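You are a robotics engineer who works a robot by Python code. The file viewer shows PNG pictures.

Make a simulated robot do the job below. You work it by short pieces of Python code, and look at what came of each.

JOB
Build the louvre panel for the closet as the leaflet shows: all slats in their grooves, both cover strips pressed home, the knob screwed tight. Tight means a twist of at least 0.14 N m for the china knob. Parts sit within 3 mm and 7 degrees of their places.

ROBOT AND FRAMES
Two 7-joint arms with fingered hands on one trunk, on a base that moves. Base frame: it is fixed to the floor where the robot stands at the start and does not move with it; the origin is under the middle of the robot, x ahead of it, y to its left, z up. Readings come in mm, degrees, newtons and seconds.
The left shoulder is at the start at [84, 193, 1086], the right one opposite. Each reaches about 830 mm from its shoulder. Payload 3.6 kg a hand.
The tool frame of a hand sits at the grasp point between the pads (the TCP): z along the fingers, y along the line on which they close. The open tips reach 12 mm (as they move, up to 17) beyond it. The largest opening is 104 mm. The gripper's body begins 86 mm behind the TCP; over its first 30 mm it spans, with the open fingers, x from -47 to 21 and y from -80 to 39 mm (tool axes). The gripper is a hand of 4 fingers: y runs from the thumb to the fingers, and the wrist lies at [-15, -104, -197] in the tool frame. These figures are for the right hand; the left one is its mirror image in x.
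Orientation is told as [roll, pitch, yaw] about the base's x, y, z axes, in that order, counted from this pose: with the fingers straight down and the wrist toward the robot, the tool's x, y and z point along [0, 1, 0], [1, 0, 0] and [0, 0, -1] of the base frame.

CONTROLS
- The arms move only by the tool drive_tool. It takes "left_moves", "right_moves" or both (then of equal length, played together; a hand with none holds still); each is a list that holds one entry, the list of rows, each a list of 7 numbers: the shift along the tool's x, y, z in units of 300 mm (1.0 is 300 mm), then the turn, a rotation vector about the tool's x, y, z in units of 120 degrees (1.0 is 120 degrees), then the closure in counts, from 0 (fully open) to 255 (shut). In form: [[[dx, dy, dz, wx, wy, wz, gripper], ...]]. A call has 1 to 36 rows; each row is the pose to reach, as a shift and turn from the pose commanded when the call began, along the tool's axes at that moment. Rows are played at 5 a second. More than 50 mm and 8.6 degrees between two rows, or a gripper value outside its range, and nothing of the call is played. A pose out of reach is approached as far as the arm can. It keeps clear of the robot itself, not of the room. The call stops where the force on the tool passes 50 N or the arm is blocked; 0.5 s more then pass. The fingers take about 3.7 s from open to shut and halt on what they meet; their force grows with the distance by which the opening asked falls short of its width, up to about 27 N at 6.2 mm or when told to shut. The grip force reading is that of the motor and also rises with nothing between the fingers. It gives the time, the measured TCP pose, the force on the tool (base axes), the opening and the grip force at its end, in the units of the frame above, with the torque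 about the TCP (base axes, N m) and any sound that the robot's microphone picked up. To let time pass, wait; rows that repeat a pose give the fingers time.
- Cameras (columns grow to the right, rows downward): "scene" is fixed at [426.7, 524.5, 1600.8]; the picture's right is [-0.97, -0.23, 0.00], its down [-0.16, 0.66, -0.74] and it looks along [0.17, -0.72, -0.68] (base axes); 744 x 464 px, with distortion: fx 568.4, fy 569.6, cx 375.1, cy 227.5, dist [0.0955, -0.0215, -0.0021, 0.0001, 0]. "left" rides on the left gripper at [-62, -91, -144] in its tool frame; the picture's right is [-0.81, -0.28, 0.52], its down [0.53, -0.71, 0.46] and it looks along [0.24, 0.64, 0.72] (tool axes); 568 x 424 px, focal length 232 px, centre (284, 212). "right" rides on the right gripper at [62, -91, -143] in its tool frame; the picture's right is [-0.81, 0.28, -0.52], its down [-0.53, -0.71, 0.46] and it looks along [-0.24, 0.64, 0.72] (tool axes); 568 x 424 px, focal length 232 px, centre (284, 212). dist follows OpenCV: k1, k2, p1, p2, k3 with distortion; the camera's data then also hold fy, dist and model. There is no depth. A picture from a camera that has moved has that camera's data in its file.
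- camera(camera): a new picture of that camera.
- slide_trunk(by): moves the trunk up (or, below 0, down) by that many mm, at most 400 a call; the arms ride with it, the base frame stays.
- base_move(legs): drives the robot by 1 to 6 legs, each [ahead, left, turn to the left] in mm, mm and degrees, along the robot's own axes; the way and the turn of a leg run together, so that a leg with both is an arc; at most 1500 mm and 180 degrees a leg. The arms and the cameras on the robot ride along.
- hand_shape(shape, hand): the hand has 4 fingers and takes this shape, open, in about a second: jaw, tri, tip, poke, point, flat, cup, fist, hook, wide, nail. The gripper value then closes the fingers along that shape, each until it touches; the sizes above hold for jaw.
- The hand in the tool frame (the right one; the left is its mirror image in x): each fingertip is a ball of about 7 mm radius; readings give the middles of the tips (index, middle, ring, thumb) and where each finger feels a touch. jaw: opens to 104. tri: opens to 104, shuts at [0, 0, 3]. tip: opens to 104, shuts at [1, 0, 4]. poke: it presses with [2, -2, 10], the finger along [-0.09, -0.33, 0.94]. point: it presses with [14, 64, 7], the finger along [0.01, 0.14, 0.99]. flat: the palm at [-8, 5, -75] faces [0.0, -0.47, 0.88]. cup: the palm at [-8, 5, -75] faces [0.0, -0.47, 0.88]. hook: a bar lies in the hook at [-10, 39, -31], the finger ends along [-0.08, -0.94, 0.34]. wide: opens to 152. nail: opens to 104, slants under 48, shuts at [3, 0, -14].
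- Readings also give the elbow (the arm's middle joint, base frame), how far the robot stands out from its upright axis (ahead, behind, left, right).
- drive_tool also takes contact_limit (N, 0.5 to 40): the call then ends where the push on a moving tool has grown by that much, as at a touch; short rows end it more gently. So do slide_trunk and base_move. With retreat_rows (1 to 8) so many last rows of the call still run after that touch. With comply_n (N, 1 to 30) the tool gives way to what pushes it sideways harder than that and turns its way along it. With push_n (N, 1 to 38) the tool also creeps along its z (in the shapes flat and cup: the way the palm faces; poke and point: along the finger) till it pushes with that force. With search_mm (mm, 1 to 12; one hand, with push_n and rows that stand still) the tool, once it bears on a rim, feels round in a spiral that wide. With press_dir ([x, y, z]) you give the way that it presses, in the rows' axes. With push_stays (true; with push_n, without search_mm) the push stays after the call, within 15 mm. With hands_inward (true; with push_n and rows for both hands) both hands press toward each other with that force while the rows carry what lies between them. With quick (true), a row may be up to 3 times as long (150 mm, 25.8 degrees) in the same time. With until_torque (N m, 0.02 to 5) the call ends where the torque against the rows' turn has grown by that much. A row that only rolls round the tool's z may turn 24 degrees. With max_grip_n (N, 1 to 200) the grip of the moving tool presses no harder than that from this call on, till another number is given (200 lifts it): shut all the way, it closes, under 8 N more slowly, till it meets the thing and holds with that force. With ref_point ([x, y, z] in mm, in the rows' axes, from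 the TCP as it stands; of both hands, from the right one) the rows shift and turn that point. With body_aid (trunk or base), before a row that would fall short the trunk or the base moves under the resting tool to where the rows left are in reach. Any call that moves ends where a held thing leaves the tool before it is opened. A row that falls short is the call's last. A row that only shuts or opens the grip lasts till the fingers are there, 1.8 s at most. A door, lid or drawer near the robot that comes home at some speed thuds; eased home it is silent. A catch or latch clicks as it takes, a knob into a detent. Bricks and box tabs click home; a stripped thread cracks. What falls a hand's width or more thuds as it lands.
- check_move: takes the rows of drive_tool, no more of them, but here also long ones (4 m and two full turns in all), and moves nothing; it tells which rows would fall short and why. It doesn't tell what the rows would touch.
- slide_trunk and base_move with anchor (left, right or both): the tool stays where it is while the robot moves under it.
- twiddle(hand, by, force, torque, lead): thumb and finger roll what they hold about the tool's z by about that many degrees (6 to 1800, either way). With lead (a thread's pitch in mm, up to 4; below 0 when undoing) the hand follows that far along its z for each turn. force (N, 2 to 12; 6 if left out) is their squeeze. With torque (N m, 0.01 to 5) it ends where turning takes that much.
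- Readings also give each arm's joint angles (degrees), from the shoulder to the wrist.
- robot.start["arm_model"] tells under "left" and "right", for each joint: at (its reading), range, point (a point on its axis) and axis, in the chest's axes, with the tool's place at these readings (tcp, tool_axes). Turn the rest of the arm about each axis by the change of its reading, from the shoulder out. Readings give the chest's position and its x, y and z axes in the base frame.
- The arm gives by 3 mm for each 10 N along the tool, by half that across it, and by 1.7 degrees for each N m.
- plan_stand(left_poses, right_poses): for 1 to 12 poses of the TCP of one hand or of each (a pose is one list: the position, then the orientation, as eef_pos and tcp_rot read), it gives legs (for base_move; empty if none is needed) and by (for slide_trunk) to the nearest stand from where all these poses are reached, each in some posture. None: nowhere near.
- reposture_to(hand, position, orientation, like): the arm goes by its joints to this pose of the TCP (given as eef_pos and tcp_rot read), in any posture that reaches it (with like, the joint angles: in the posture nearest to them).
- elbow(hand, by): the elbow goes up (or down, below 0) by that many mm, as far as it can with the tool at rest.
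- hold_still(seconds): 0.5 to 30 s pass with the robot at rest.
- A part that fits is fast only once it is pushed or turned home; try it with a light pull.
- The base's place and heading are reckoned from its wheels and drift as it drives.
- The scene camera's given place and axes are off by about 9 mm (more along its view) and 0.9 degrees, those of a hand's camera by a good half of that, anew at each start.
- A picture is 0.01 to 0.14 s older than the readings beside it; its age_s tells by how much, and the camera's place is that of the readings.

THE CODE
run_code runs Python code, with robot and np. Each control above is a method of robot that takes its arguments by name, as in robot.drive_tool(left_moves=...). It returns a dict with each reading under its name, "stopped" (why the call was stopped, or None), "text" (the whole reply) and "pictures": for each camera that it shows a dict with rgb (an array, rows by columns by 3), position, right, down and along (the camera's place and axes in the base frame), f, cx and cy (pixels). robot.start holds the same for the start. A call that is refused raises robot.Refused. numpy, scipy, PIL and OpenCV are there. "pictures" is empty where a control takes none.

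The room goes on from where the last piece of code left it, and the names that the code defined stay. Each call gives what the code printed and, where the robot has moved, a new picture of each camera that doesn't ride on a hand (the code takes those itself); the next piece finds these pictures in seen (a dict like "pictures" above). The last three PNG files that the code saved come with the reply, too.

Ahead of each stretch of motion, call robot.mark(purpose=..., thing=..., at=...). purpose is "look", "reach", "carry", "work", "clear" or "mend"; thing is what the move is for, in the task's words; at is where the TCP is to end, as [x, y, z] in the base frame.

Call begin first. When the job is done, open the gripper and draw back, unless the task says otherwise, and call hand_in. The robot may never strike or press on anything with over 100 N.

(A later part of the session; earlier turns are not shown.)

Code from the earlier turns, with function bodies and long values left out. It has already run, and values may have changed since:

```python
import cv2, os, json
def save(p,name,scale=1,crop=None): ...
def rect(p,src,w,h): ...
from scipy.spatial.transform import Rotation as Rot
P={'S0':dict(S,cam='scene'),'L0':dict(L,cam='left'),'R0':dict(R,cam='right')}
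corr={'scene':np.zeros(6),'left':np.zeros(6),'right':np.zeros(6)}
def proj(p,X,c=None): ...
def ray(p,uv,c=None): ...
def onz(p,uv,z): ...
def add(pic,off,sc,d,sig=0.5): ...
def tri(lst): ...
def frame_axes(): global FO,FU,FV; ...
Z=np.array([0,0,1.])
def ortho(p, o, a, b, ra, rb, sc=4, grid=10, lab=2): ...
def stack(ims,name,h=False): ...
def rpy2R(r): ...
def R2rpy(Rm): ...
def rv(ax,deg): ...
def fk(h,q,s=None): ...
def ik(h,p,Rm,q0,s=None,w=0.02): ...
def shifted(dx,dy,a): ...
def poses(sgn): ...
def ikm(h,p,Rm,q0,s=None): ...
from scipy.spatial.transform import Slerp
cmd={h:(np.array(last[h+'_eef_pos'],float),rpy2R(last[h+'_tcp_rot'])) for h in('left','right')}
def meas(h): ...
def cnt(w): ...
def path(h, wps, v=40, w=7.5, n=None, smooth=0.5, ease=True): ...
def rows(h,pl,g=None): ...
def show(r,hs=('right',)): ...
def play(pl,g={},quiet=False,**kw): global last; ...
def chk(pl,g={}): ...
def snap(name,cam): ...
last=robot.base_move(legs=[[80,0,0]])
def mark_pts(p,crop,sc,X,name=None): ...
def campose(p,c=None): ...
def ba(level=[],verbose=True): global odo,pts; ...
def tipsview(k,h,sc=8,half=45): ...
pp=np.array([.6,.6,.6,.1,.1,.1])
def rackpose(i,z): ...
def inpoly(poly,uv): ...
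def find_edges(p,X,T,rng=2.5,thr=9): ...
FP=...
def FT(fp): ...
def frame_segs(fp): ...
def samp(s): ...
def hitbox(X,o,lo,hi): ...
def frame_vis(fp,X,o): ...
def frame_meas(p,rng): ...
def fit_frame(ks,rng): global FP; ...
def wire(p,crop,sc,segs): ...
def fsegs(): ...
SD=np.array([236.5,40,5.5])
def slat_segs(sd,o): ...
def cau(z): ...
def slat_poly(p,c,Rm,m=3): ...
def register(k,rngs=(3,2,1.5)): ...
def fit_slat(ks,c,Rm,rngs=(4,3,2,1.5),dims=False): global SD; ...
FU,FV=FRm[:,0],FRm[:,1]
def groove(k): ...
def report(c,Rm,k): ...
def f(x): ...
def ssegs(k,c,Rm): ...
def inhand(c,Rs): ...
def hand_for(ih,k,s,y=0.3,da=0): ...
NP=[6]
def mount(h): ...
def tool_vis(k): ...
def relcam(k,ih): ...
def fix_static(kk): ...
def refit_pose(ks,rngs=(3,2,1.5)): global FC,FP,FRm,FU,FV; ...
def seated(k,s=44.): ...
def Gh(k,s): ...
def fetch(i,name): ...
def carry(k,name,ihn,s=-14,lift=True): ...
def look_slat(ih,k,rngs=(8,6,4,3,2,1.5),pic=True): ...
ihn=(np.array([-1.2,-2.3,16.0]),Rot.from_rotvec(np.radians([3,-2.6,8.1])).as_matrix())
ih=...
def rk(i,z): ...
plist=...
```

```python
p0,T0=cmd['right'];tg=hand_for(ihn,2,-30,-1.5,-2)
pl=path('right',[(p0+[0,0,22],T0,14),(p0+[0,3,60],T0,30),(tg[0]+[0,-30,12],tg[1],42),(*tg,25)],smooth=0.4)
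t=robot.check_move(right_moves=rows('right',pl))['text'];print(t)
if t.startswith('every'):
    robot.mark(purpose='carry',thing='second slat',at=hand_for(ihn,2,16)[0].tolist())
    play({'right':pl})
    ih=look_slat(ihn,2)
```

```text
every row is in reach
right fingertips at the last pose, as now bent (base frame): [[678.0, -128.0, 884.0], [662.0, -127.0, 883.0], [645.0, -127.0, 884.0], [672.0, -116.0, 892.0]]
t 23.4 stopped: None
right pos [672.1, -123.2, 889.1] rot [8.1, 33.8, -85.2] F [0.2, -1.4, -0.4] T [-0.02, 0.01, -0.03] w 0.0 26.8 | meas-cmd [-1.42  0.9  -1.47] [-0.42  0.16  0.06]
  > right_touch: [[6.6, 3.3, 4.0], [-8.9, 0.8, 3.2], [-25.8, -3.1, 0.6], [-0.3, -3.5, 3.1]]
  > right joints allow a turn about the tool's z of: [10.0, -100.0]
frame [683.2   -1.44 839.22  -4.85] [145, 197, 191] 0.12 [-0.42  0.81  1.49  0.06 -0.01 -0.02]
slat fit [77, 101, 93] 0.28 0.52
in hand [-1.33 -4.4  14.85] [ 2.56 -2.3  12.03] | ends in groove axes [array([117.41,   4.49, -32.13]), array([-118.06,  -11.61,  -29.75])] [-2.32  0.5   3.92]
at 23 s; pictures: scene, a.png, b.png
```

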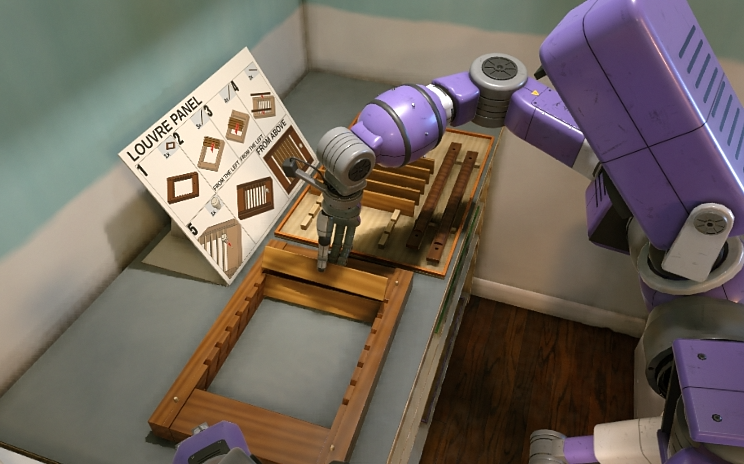

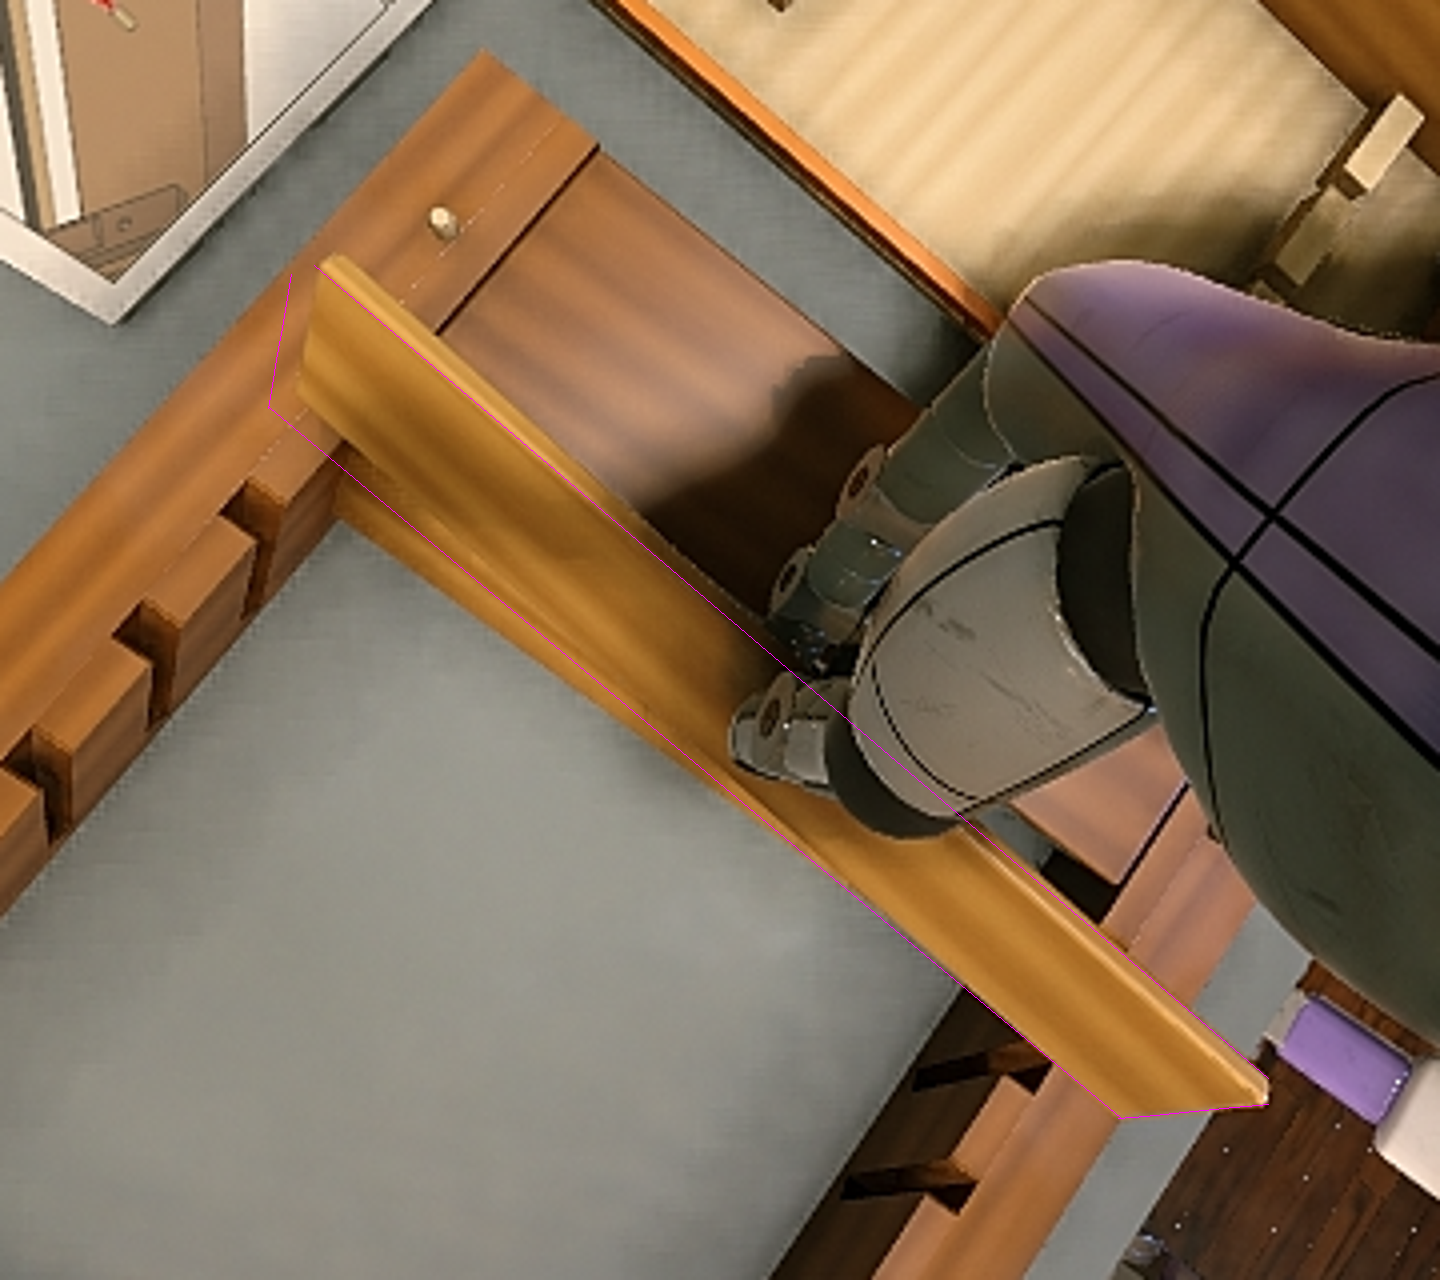

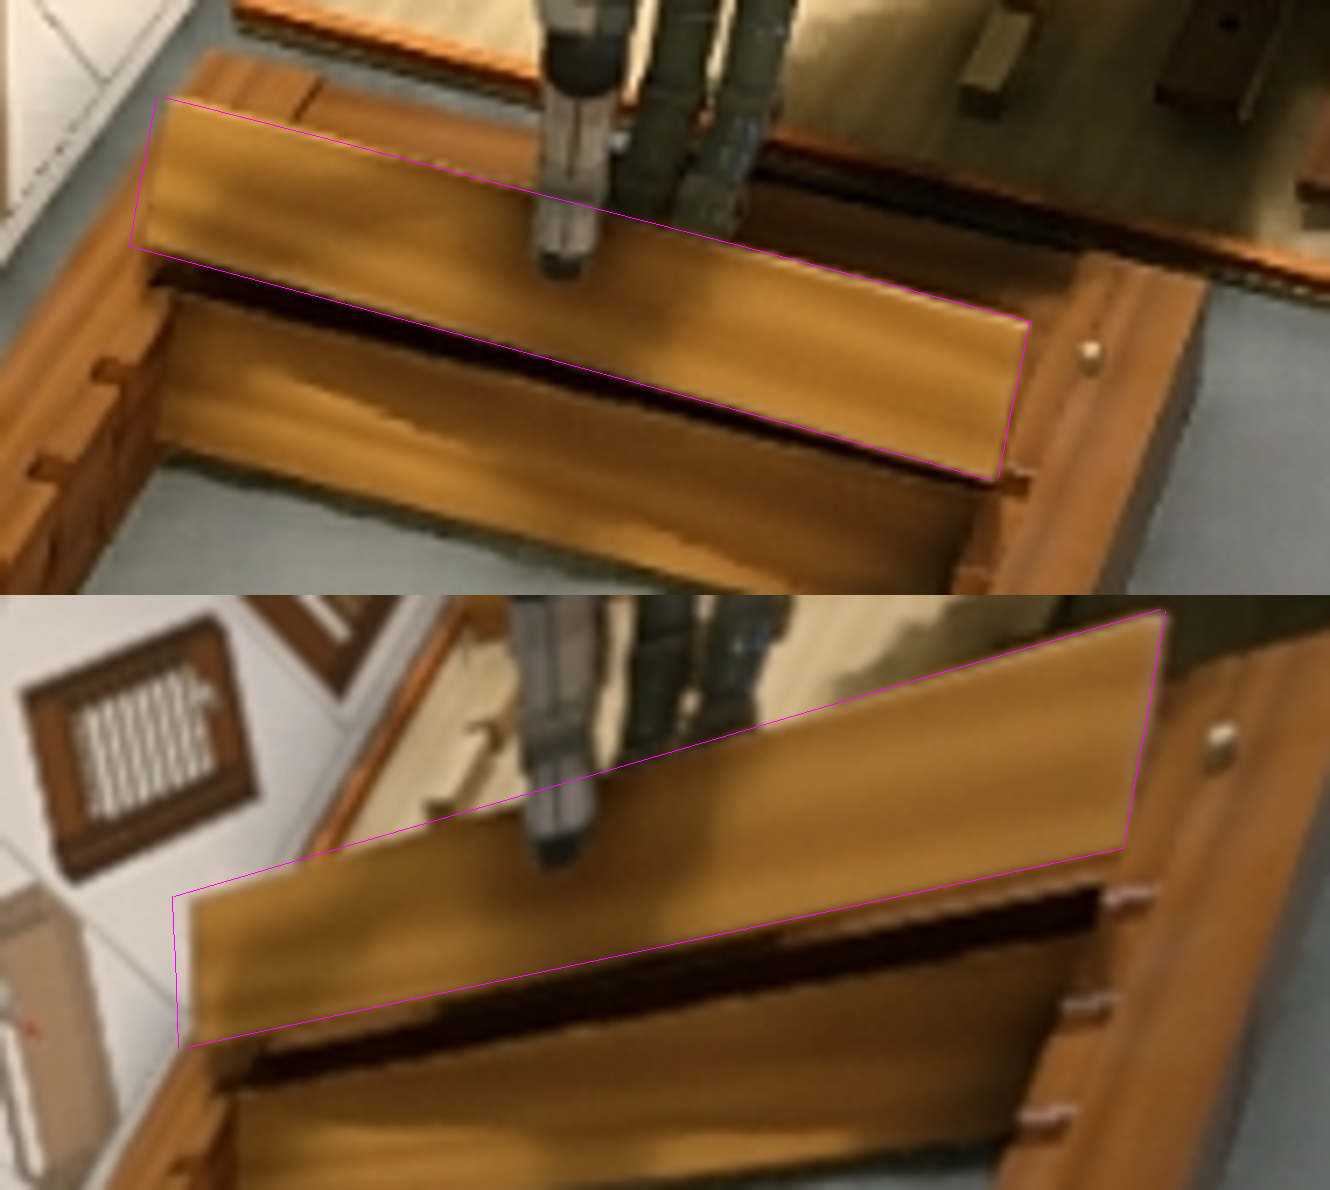

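```python
import io,contextlib
def slat_score(ks,c,Rm):
    sc=0
    for k in ks:
        X,T=samp(slat_segs(SD,Rm.T@(campose(P[k])[0]-c)));X=X@Rm.T+c;ok,e,n=find_edges(P[k],X,T@Rm.T,1.5,7)
        d=((proj(P[k],X)-e)*n).sum(1);w=np.r_[np.ones(80),np.ones(24)*2];sc+=(w*ok*np.exp(-.5*(d/.5)**2)).sum()
    return sc
_fit=fit_slat
def fit_slat(ks,c,Rm,rngs=None,multi=True):
    best=None
    for dz,dy in[(0,0)]+([(2.5,0),(-2.5,0),(5,0),(-5,0),(0,2),(0,-2),(7,0),(5,-2),(5,2)] if multi else []):
        with contextlib.redirect_stdout(io.StringIO()):r=_fit(ks,c,Rm@rv(Z,dz)@rv([0,1,0],dy),(5,4,3,2,1.5))
        sc=slat_score(ks,*r)
        if best is None or sc>best[0]:best=(sc,r)
        if sc>97*len(ks):break
    print('score',round(best[0]));return best[1]
i=NP[0]-1;ks=['R%d'%i,'S%d'%i,'L%d'%i];p,T=cmd['right']
c,Rs=fit_slat(ks,p+T@ihn[0],T@ihn[1]);report(c,Rs,2);ih=inhand(c,Rs)
low=min((c+Rs@[e*118,2.7,19.5])[2] for e in(1,-1))-FP[2];print('clear',low)
if low>12:
    last=robot.base_move(legs=[[3,50,20]],anchor='both');show(last,('left','right'))
    print(last['robot x, y, heading'],last['right_joint angles'],last['left_joint angles'])
    snap('Rb','right');snap('Sb','scene');snap('Lb','left')
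    wire(P['Rb'],(0,0,568,424),2.5,fsegs()).save('a.png');wire(P['Lb'],(240,0,568,280),4,fsegs()).save('b.png')
```

```text
score 288
in hand [-1.94 -1.22 15.42] [ 2.89 -2.47 13.8 ] | ends in groove axes [array([116.93,  11.27, -31.61]), array([-117.93,  -12.08,  -29.66])] [-1.96  0.38  5.69]
clear 15.414727277016027
t 26.8 stopped: None
left pos [620.9, 311.6, 999.6] rot [0.0, -0.1, -44.8] F [0.7, 0.6, 0.4] T [0.01, -0.01, -0.01] w 103.9 0.0 | meas-cmd [ 0.4 -3.4 -0.4] [-0.07 -0.07  0.2 ]
right pos [672.5, -126.3, 889.2] rot [8.7, 33.9, -84.8] F [0.5, -0.4, -1.7] T [0.04, -0.01, 0.03] w 0.0 26.7 | meas-cmd [-1.02 -2.2  -1.37] [-0.28 -0.33  0.13]
  > right_touch: [[7.7, 3.9, 4.0], [-10.1, 1.5, 3.3], [-25.6, -0.6, 0.1], [0.0, -2.5, 3.5]]
[73.9, 45.0, 19.8] [-37.9, 104.6, 72.1, 104.6, 87.3, -86.3, 138.5] [118.5, 30.0, -59.8, 78.5, 91.5, -80.8, -18.2]
at 27 s; pictures: scene, a.png, b.png
```

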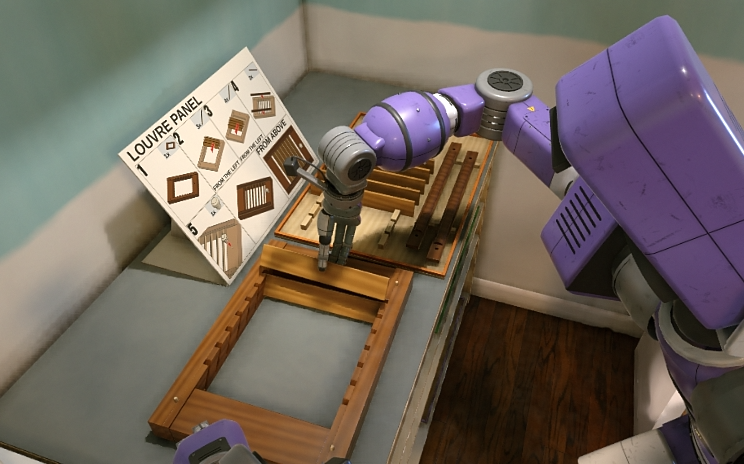

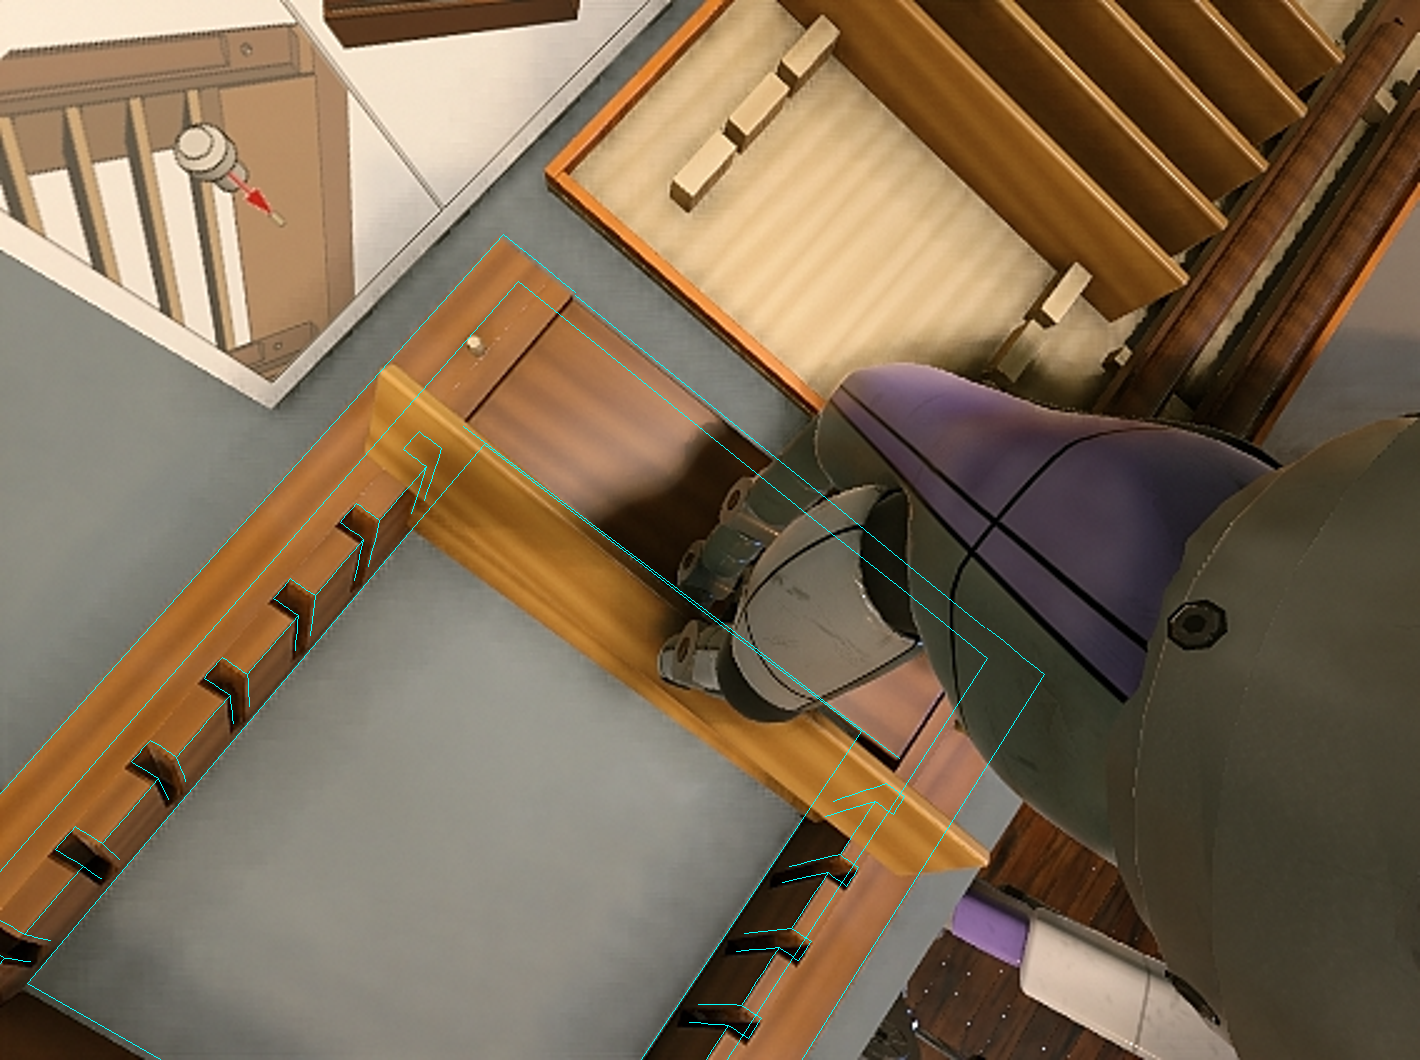

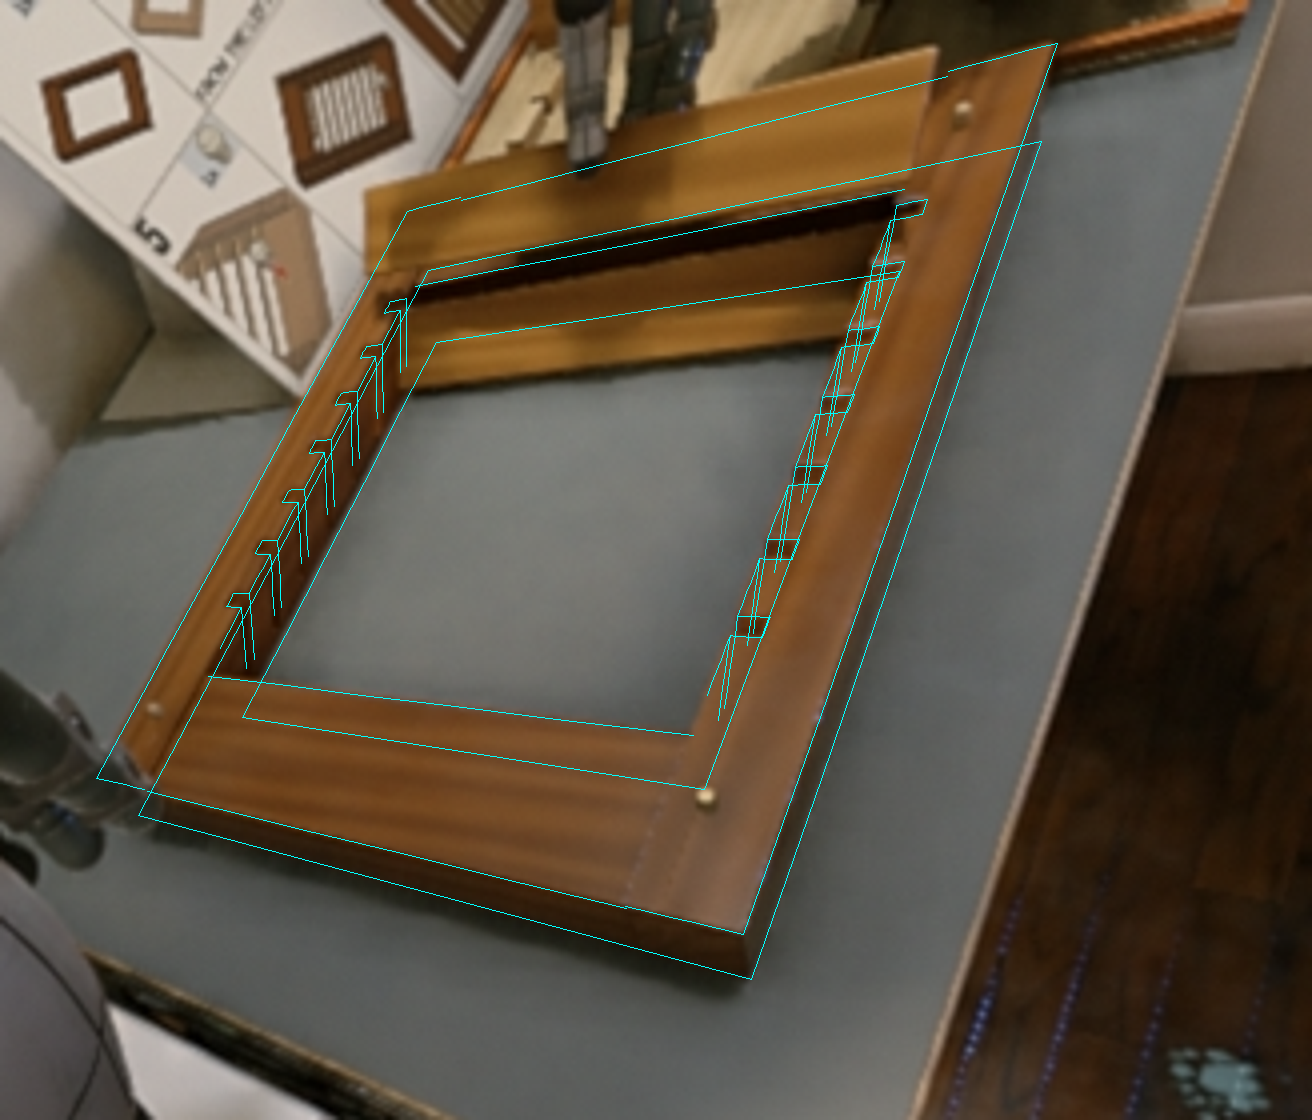

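```python
kprev='R%d'%(NP[0]-1)
pv0,Tv0=tool_vis(kprev);pc,Tc=cmd['right']
pp_=pp.copy();pp=np.array([4,4,4,.6,.6,.6])
for k in('Rb','Lb'):
    P[k]['mask']=[slat_poly(P[k],c,Rs,6),slat_poly(P[k],*seated(1,42),0)];print(k,register(k,(5,4,3,2,1.5,1.5)),P[k]['dc'])
    o0,R0_=campose(P[k],corr[P[k]['cam']]);o1,R1_=campose(P[k]);print(o0,o1-o0,np.degrees(Rot.from_matrix(R1_@R0_.T).as_rotvec()))
    pv,Tv=tool_vis(k);pm,Tm=meas(P[k]['cam']);print(' tcp',pv,pv-pm,np.degrees(Rot.from_matrix(Tv@Tm.T).as_rotvec()))
pp=pp_
print(pv0,pv0-pc,pv0-np.array(P[kprev]['state']['right_eef_pos']))
```

```text
Rb (137, 0.1) [ 0.97  0.32  0.45  0.26 -0.02  0.1 ]
[ 710.49 -130.3  1066.69] [-1.03 -0.3  -0.29] [-0.22 -0.17 -0.05]
 tcp [ 671.81 -125.39  888.9 ] [-0.69  0.91 -0.3 ] [-0.19 -0.13 -0.01]
Lb (186, 0.12) [-0.57  0.03  1.02 -0.01  0.18  0.08]
[ 516.05  328.44 1143.21] [ 1.08 -0.04 -0.45] [ 0.03  0.14 -0.14]
 tcp [ 620.99  310.95 1000.06] [ 0.09 -0.65  0.46] [ 0.03  0.11 -0.24]
[ 671.75 -123.23  888.85] [-1.77  0.87 -1.72] [-0.35 -0.03 -0.25]
at 27 s; pictures: none, as the robot has not moved
```

```python
pv,Tv=tool_vis('Rb');cmd['right']=(pc+pv-pv0,Tv@Tv0.T@Tc);cmd['left']=(np.array([620.7,312,1000.]),rpy2R([0,0,-44.7]))
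P['L5']=P['Lb']
def fix_static(kk):
    cam=P[kk]['cam']
    if cam=='scene' or (cam=='left' and np.abs(P[kk]['position']-P['L5']['position']).max()<6):
        for a in('position','right','down','along','dc','Rm'):P[kk][a]=P[kk[0]+'5'][a].copy()
        return True
    return False
ih=look_slat(ih,2,pic=False)
def square(ih,k,s0):
    w=[(*hand_for(ih,k,s0,-0.6,-2),15),(*hand_for(ih,k,-4.5,0,-2),12)]
    play({'right':path('right',w,w=4,ease=False,smooth=0)})
square(ih,2,-14)
ih=look_slat(ih,2)
```

```text
frame [683.21  -1.4  839.22  -4.85] [142, 201, 200] 0.13 [ 0.63 -0.29  0.6   0.15  0.02  0.04]
score 288
in hand [-1.82 -0.93 15.6 ] [ 3.24 -1.46  9.83] | ends in groove axes [array([118.36,   4.12, -35.1 ]), array([-117.52,   -1.43,  -28.75])] [-1.51  1.52  1.37]
t 27.9 stopped: None
right pos [673.9, -106.1, 868.5] rot [8.2, 33.4, -83.2] F [0.2, -0.3, -0.6] T [0.0, -0.02, 0.02] w 0.0 27.0 | meas-cmd [-1.78  1.41 -2.09] [-0.45  0.11 -0.05]
  > right_touch: [[8.2, 3.7, 3.9], [-9.9, -0.2, 3.3], [-27.1, -1.3, -0.2], [0.4, -3.0, 3.0]]
  > right joints allow a turn about the tool's z of: [90.0, -90.0]
frame [683.23  -1.55 839.22  -4.84] [123, 182, 184] 0.13 [ 0.25  0.3   0.52  0.07 -0.02  0.06]
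score 303
in hand [-2.26 -1.28 15.81] [ 2.76 -2.17  9.9 ] | ends in groove axes [array([117.24,   0.1 ,  -2.83]), array([-118.78,   -0.45,   -5.5 ])] [-2.54 -0.65  0.12]
at 28 s; pictures: scene, a.png, b.png
```

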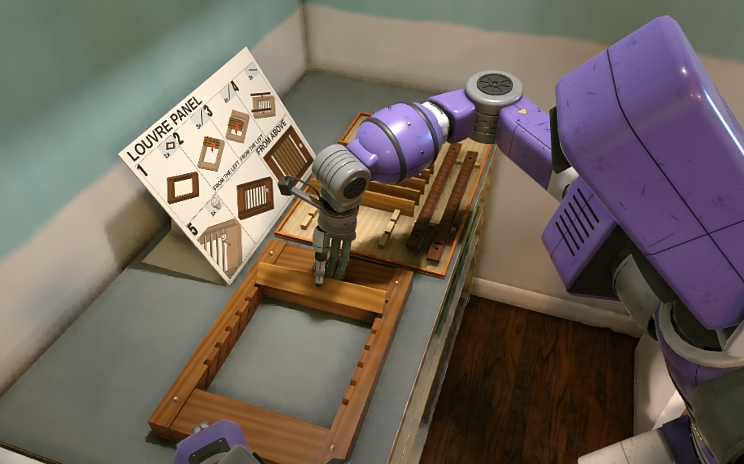

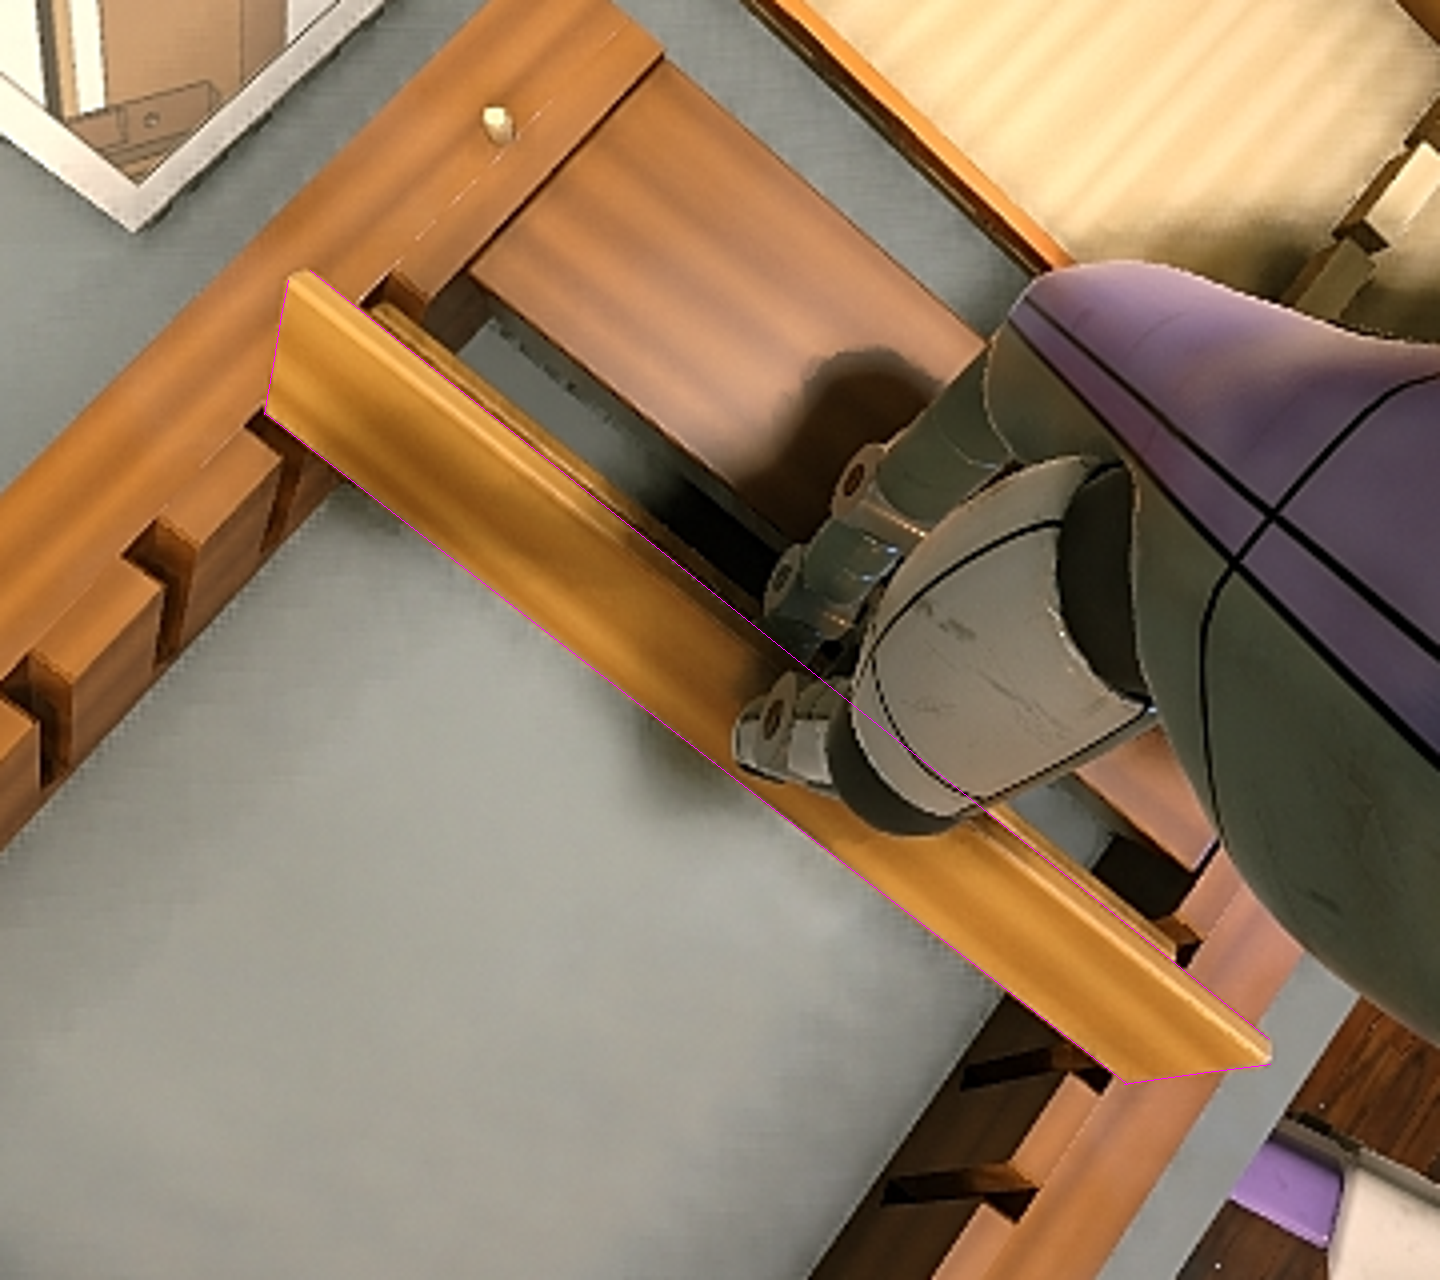

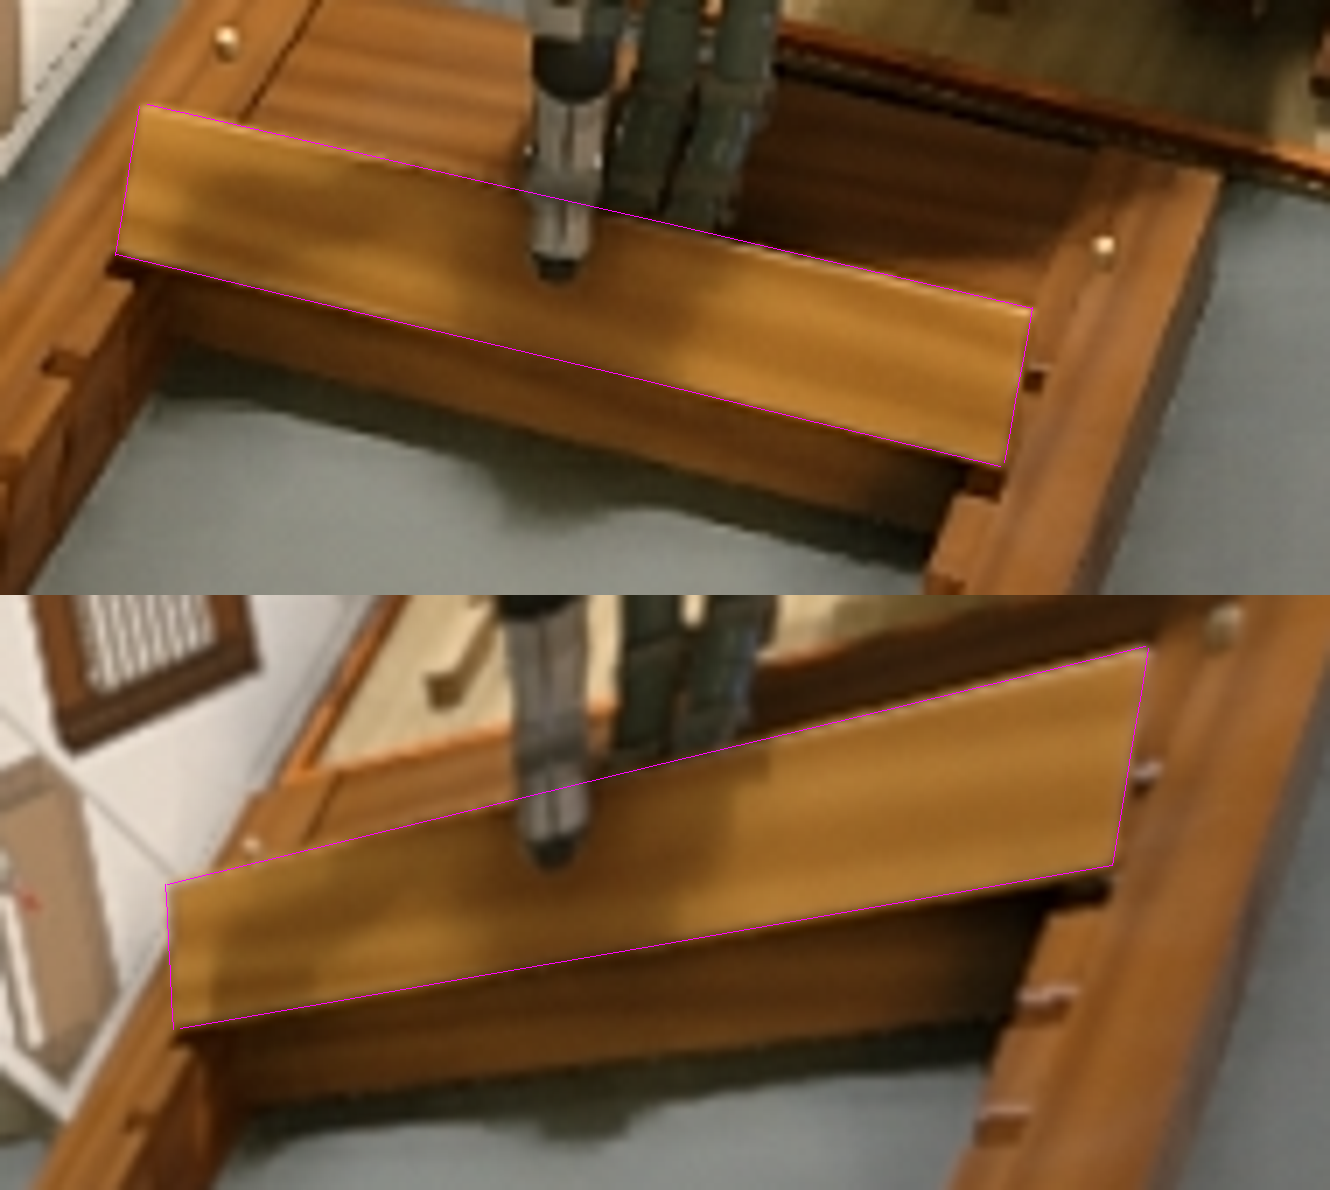

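```python
def insert(ih,k,send=15):
    pl=[hand_for(ih,k,s,y,da) for s,y,da in[(-1.0,0.1,-2),(1.5,1.3,-2),(5,1.3,-2.5),(10,1.1,-3.5),(send,0.8,-4.5)]]
    play({'right':pl},contact_limit=4)
def ends(ih,k):
    p,T=cmd['right'];c,Rm=p+T@ih[0],T@ih[1];g,G=groove(k);return np.array([G.T@(c+Rm@[e*SD[0]/2,0,SD[1]/2]-g) for e in(1,-1)])
insert(ih,2);ih=look_slat(ih,2)
```

```text
t 29.4 stopped: None
right pos [676.1, -94.5, 854.9] rot [8.6, 31.6, -83.2] F [0.7, 1.1, 0.7] T [0.05, 0.0, -0.04] w 0.0 26.8 | meas-cmd [-1.    0.6  -1.09] [-0.19 -0.02  0.04]
  > right_touch: [[7.8, 3.6, 4.8], [-10.1, 1.0, 3.3], [-27.1, -1.7, -0.8], [-0.3, -3.3, 2.9]]
  > right joints allow a turn about the tool's z of: [90.0, -90.0]
frame [683.26  -1.53 839.22  -4.85] [122, 181, 172] 0.14 [1.29 0.3  0.43 0.08 0.03 0.02]
score 287
in hand [-2.18 -1.48 15.56] [ 4.17 -2.05  9.99] | ends in groove axes [array([118.04,   0.22,  14.8 ]), array([-118.  ,   -0.03,   14.79])] [-3.08 -0.01  0.06]
at 29 s; pictures: scene, a.png, b.png
```

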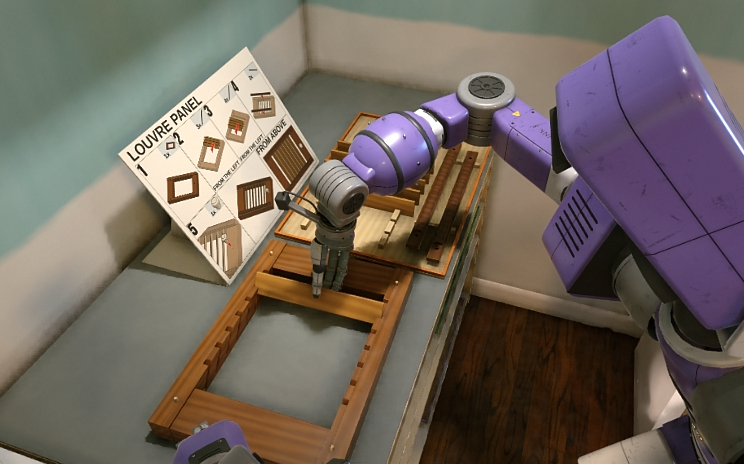

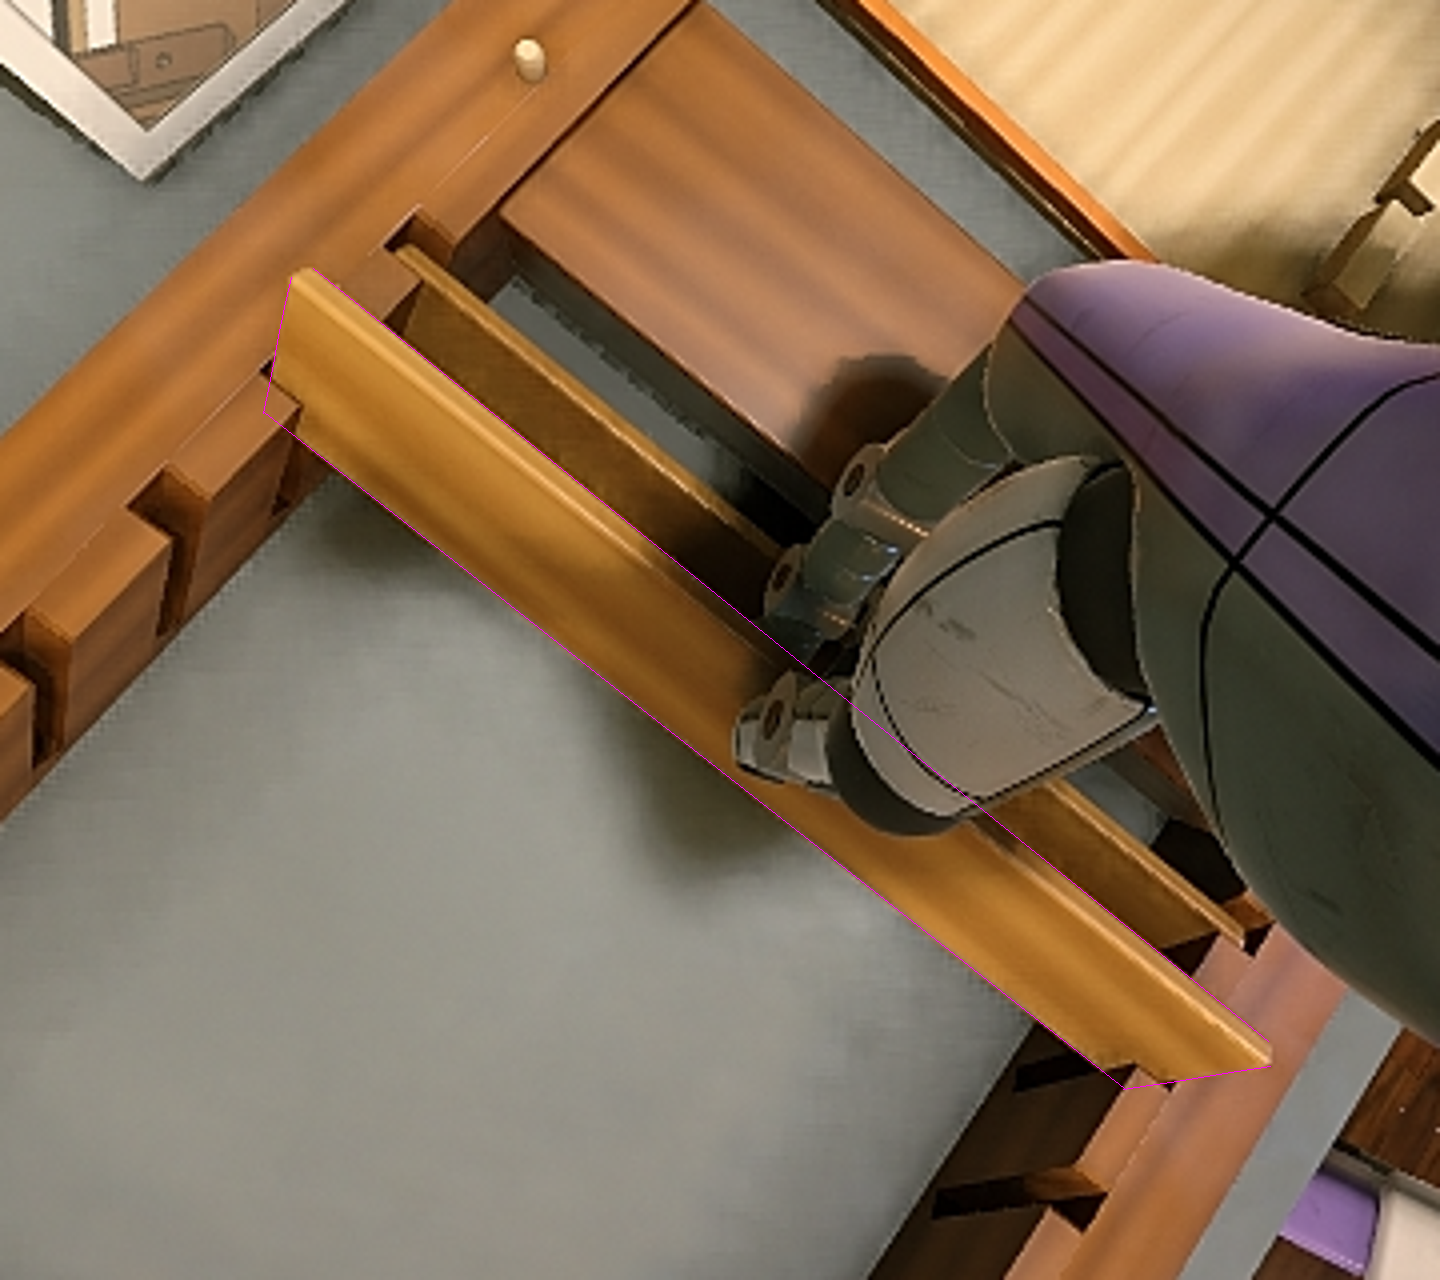

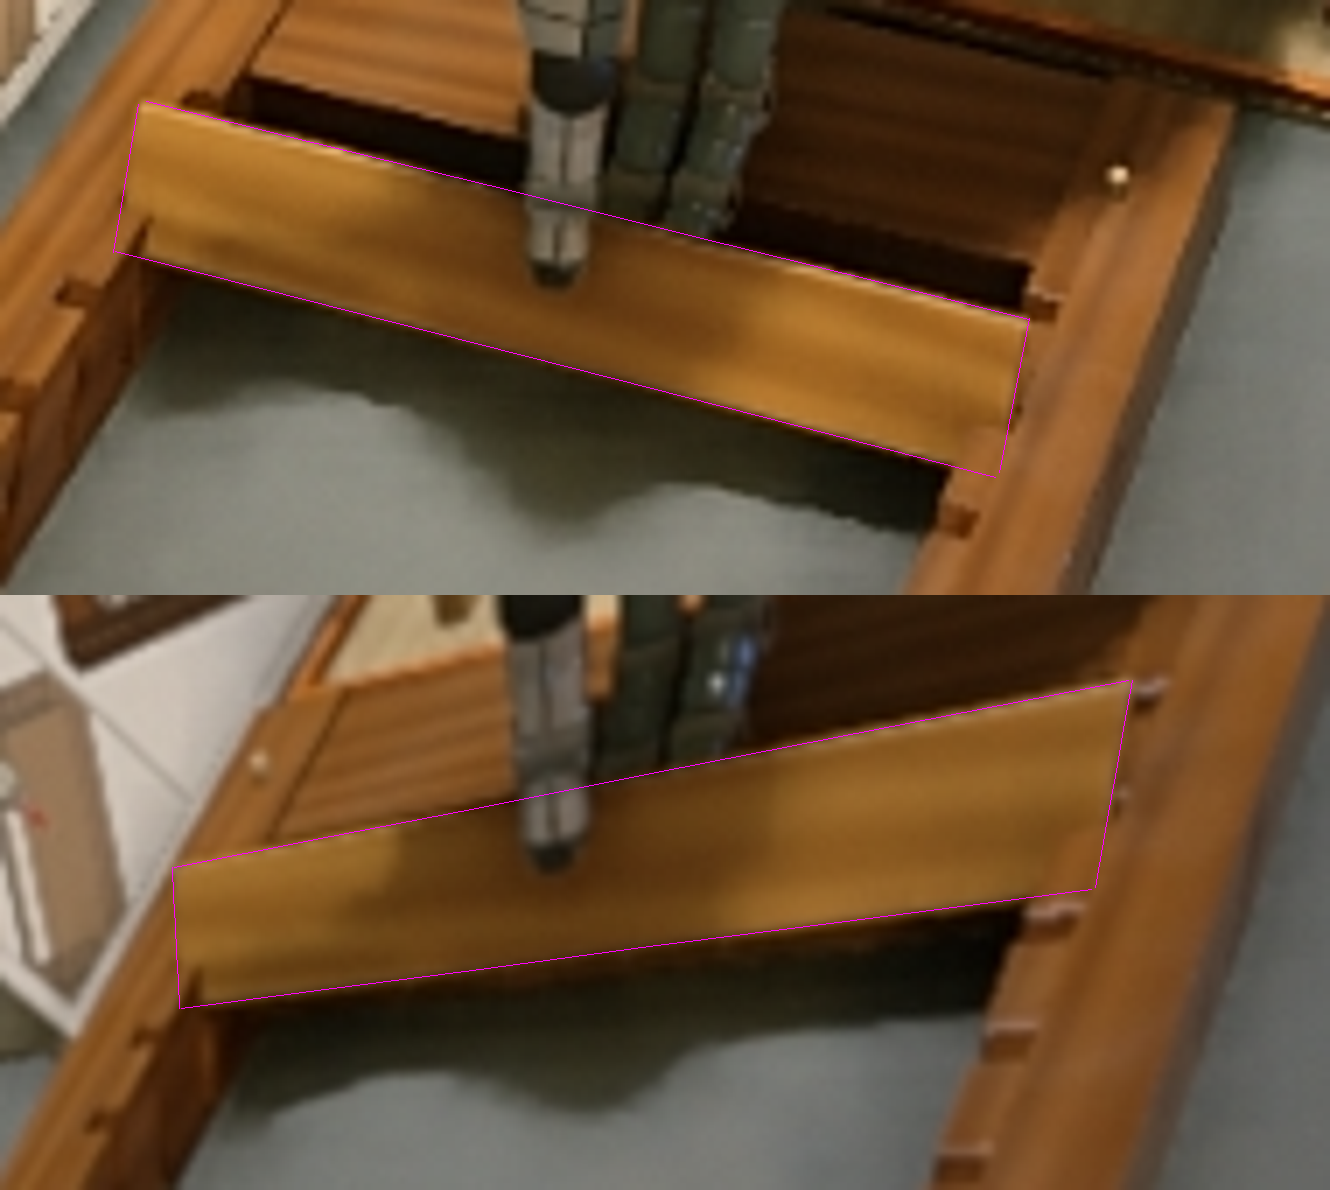

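```python
def resync():
    pv,Tv=tool_vis('R%d'%(NP[0]-1));pm,Tm=meas('right')
    cmd['right']=((pv+pm)/2,Rot.from_matrix([Tv,Tm]).mean().as_matrix())
def release(k,name):
    resync();p,T=cmd['right'];g,G=groove(k);up=p-G[:,2]*14+[0,0,8]
    robot.mark(purpose='clear',thing=name,at=up.tolist())
    play({'right':[(p,T),(p-G[:,2]*4+[0,0,1],T),(up,T)]},{'right':[cnt(13),cnt(14),cnt(19)]})
    ks=['Rr%d'%k,'Sr%d'%k,'Lr%d'%k]
    for kk,cam in zip(ks,('right','scene','left')):snap(kk,cam);fix_static(kk);P[kk]['mask']=[slat_poly(P[kk],*seated(j,42),-2) for j in range(1,k+1)]
    refit_pose(ks,(4,3,2,1.5))
    for kk in ks:P[kk]['mask']=[]
    c,Rs=_fit(ks,*seated(k,42),(3,2,1.5));e=ends(inhand(c,Rs),k);sc=slat_score(ks,c,Rs);print('SEATED',k,e.ravel(),round(sc))
    wire(P[ks[0]],(80,80,440,400),3,ssegs(ks[0],c,Rs)).save('c.png')
    return np.abs(e[:,2]-42).max()<1.5 and sc>150
def fetch(i,name):
    p,Rk=rackpose(i,840.5);p=p+Rk@[-1,0.6,0]
    p0,T0=cmd['right']
    mid=p0+(p-p0)*0.25;mid[2]=885
    pl=path('right',[(mid,Slerp([0,1],Rot.from_matrix([T0,Rk]))(0.35).as_matrix(),42),(p+[0,0,40]+FV*6,Rk,42),(p+[0,0,20],Rk,20),(p,Rk,12)],smooth=0.3)
    pl2=pl+[pl[-1]]*2;g=[cnt(19)]*len(pl)+[255,255]
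    t=robot.check_move(right_moves=rows('right',pl2,g))['text']
    if not t.startswith('every'):print(t);return False
    robot.mark(purpose='reach',thing=name,at=p.tolist())
    play({'right':pl2},{'right':g});print(last['right_joint angles'])
    return not last['stopped']
ihn=(np.array([-0.7,-2.0,15.3]),Rot.from_rotvec(np.radians([3,-2.3,8.5])).as_matrix())
if release(2,'second slat') and fetch(3,'third slat') and carry(3,'third slat',ihn,-16):
    ih=look_slat(ihn,3)
```

```text
t 31.3 stopped: None
right pos [675.0, -103.5, 873.2] rot [8.5, 31.6, -83.2] F [0.6, 0.5, -1.1] T [0.01, 0.0, 0.03] w 19.0 0.1 | meas-cmd [ 0.04 -0.23 -0.02] [ 0.17  0.12 -0.01]
  > right joints allow a turn about the tool's z of: [90.0, -90.0]
frame [683.27  -1.52 839.22  -4.84] [150, 195, 199] 0.14 [ 1.35  0.27  0.38  0.09 -0.02  0.1 ]
slat fit [83, 100, 88] 0.13 0.36
SEATED 2 [ 116.47    0.05   42.36 -119.56   -0.32   42.02] 246
t 35.6 stopped: None
right pos [674.1, -391.4, 840.8] rot [-0.4, -0.2, -95.9] F [0.4, -0.1, 0.1] T [0.0, 0.03, 0.15] w 0.0 26.9 | meas-cmd [0.05 0.45 0.3 ] [-0.16  0.42  0.26]
  > left_mean force: [-0.49, 0.04, 0.01]
  > right_mean force: [-0.1, 0.25, 0.21]
  > right_touch: [[6.2, 3.6, 4.1], [-10.1, 2.9, 3.6], [-27.2, 2.7, -0.3], [-0.6, -3.1, 3.7]]
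  > right joints allow a turn about the tool's z of: [60.0, -170.0]
[-37.7, 100.2, 58.5, 82.6, 62.5, -96.0, 118.8]
t 38.7 stopped: None
right pos [676.9, -79.4, 877.9] rot [8.1, 34.2, -84.7] F [-0.2, 0.0, -0.3] T [0.01, -0.01, -0.02] w 0.0 26.8 | meas-cmd [ 0.04  1.52 -1.46] [0.   0.18 0.05]
  > right_touch: [[5.0, 5.3, 4.5], [-12.7, 0.8, 2.5], [-25.8, -0.9, -1.1], [0.4, -2.9, 2.5]]
  > right joints allow a turn about the tool's z of: [80.0, -100.0]
[-39.3, 111.4, 70.9, 103.8, 88.3, -83.7, 144.1]
frame [683.27  -1.49 839.22  -4.84] [158, 183, 172] 0.14 [ 0.99 -0.25  0.99  0.08  0.07  0.04]
score 283
in hand [-0.75 -0.3  15.88] [ 1.44 -1.33 11.3 ] | ends in groove axes [array([118.46,   6.4 , -18.27]), array([-117.24,   -4.9 ,  -12.97])] [-3.42  1.21  2.78]
at 39 s; pictures: scene, c.png, a.png, b.png
```

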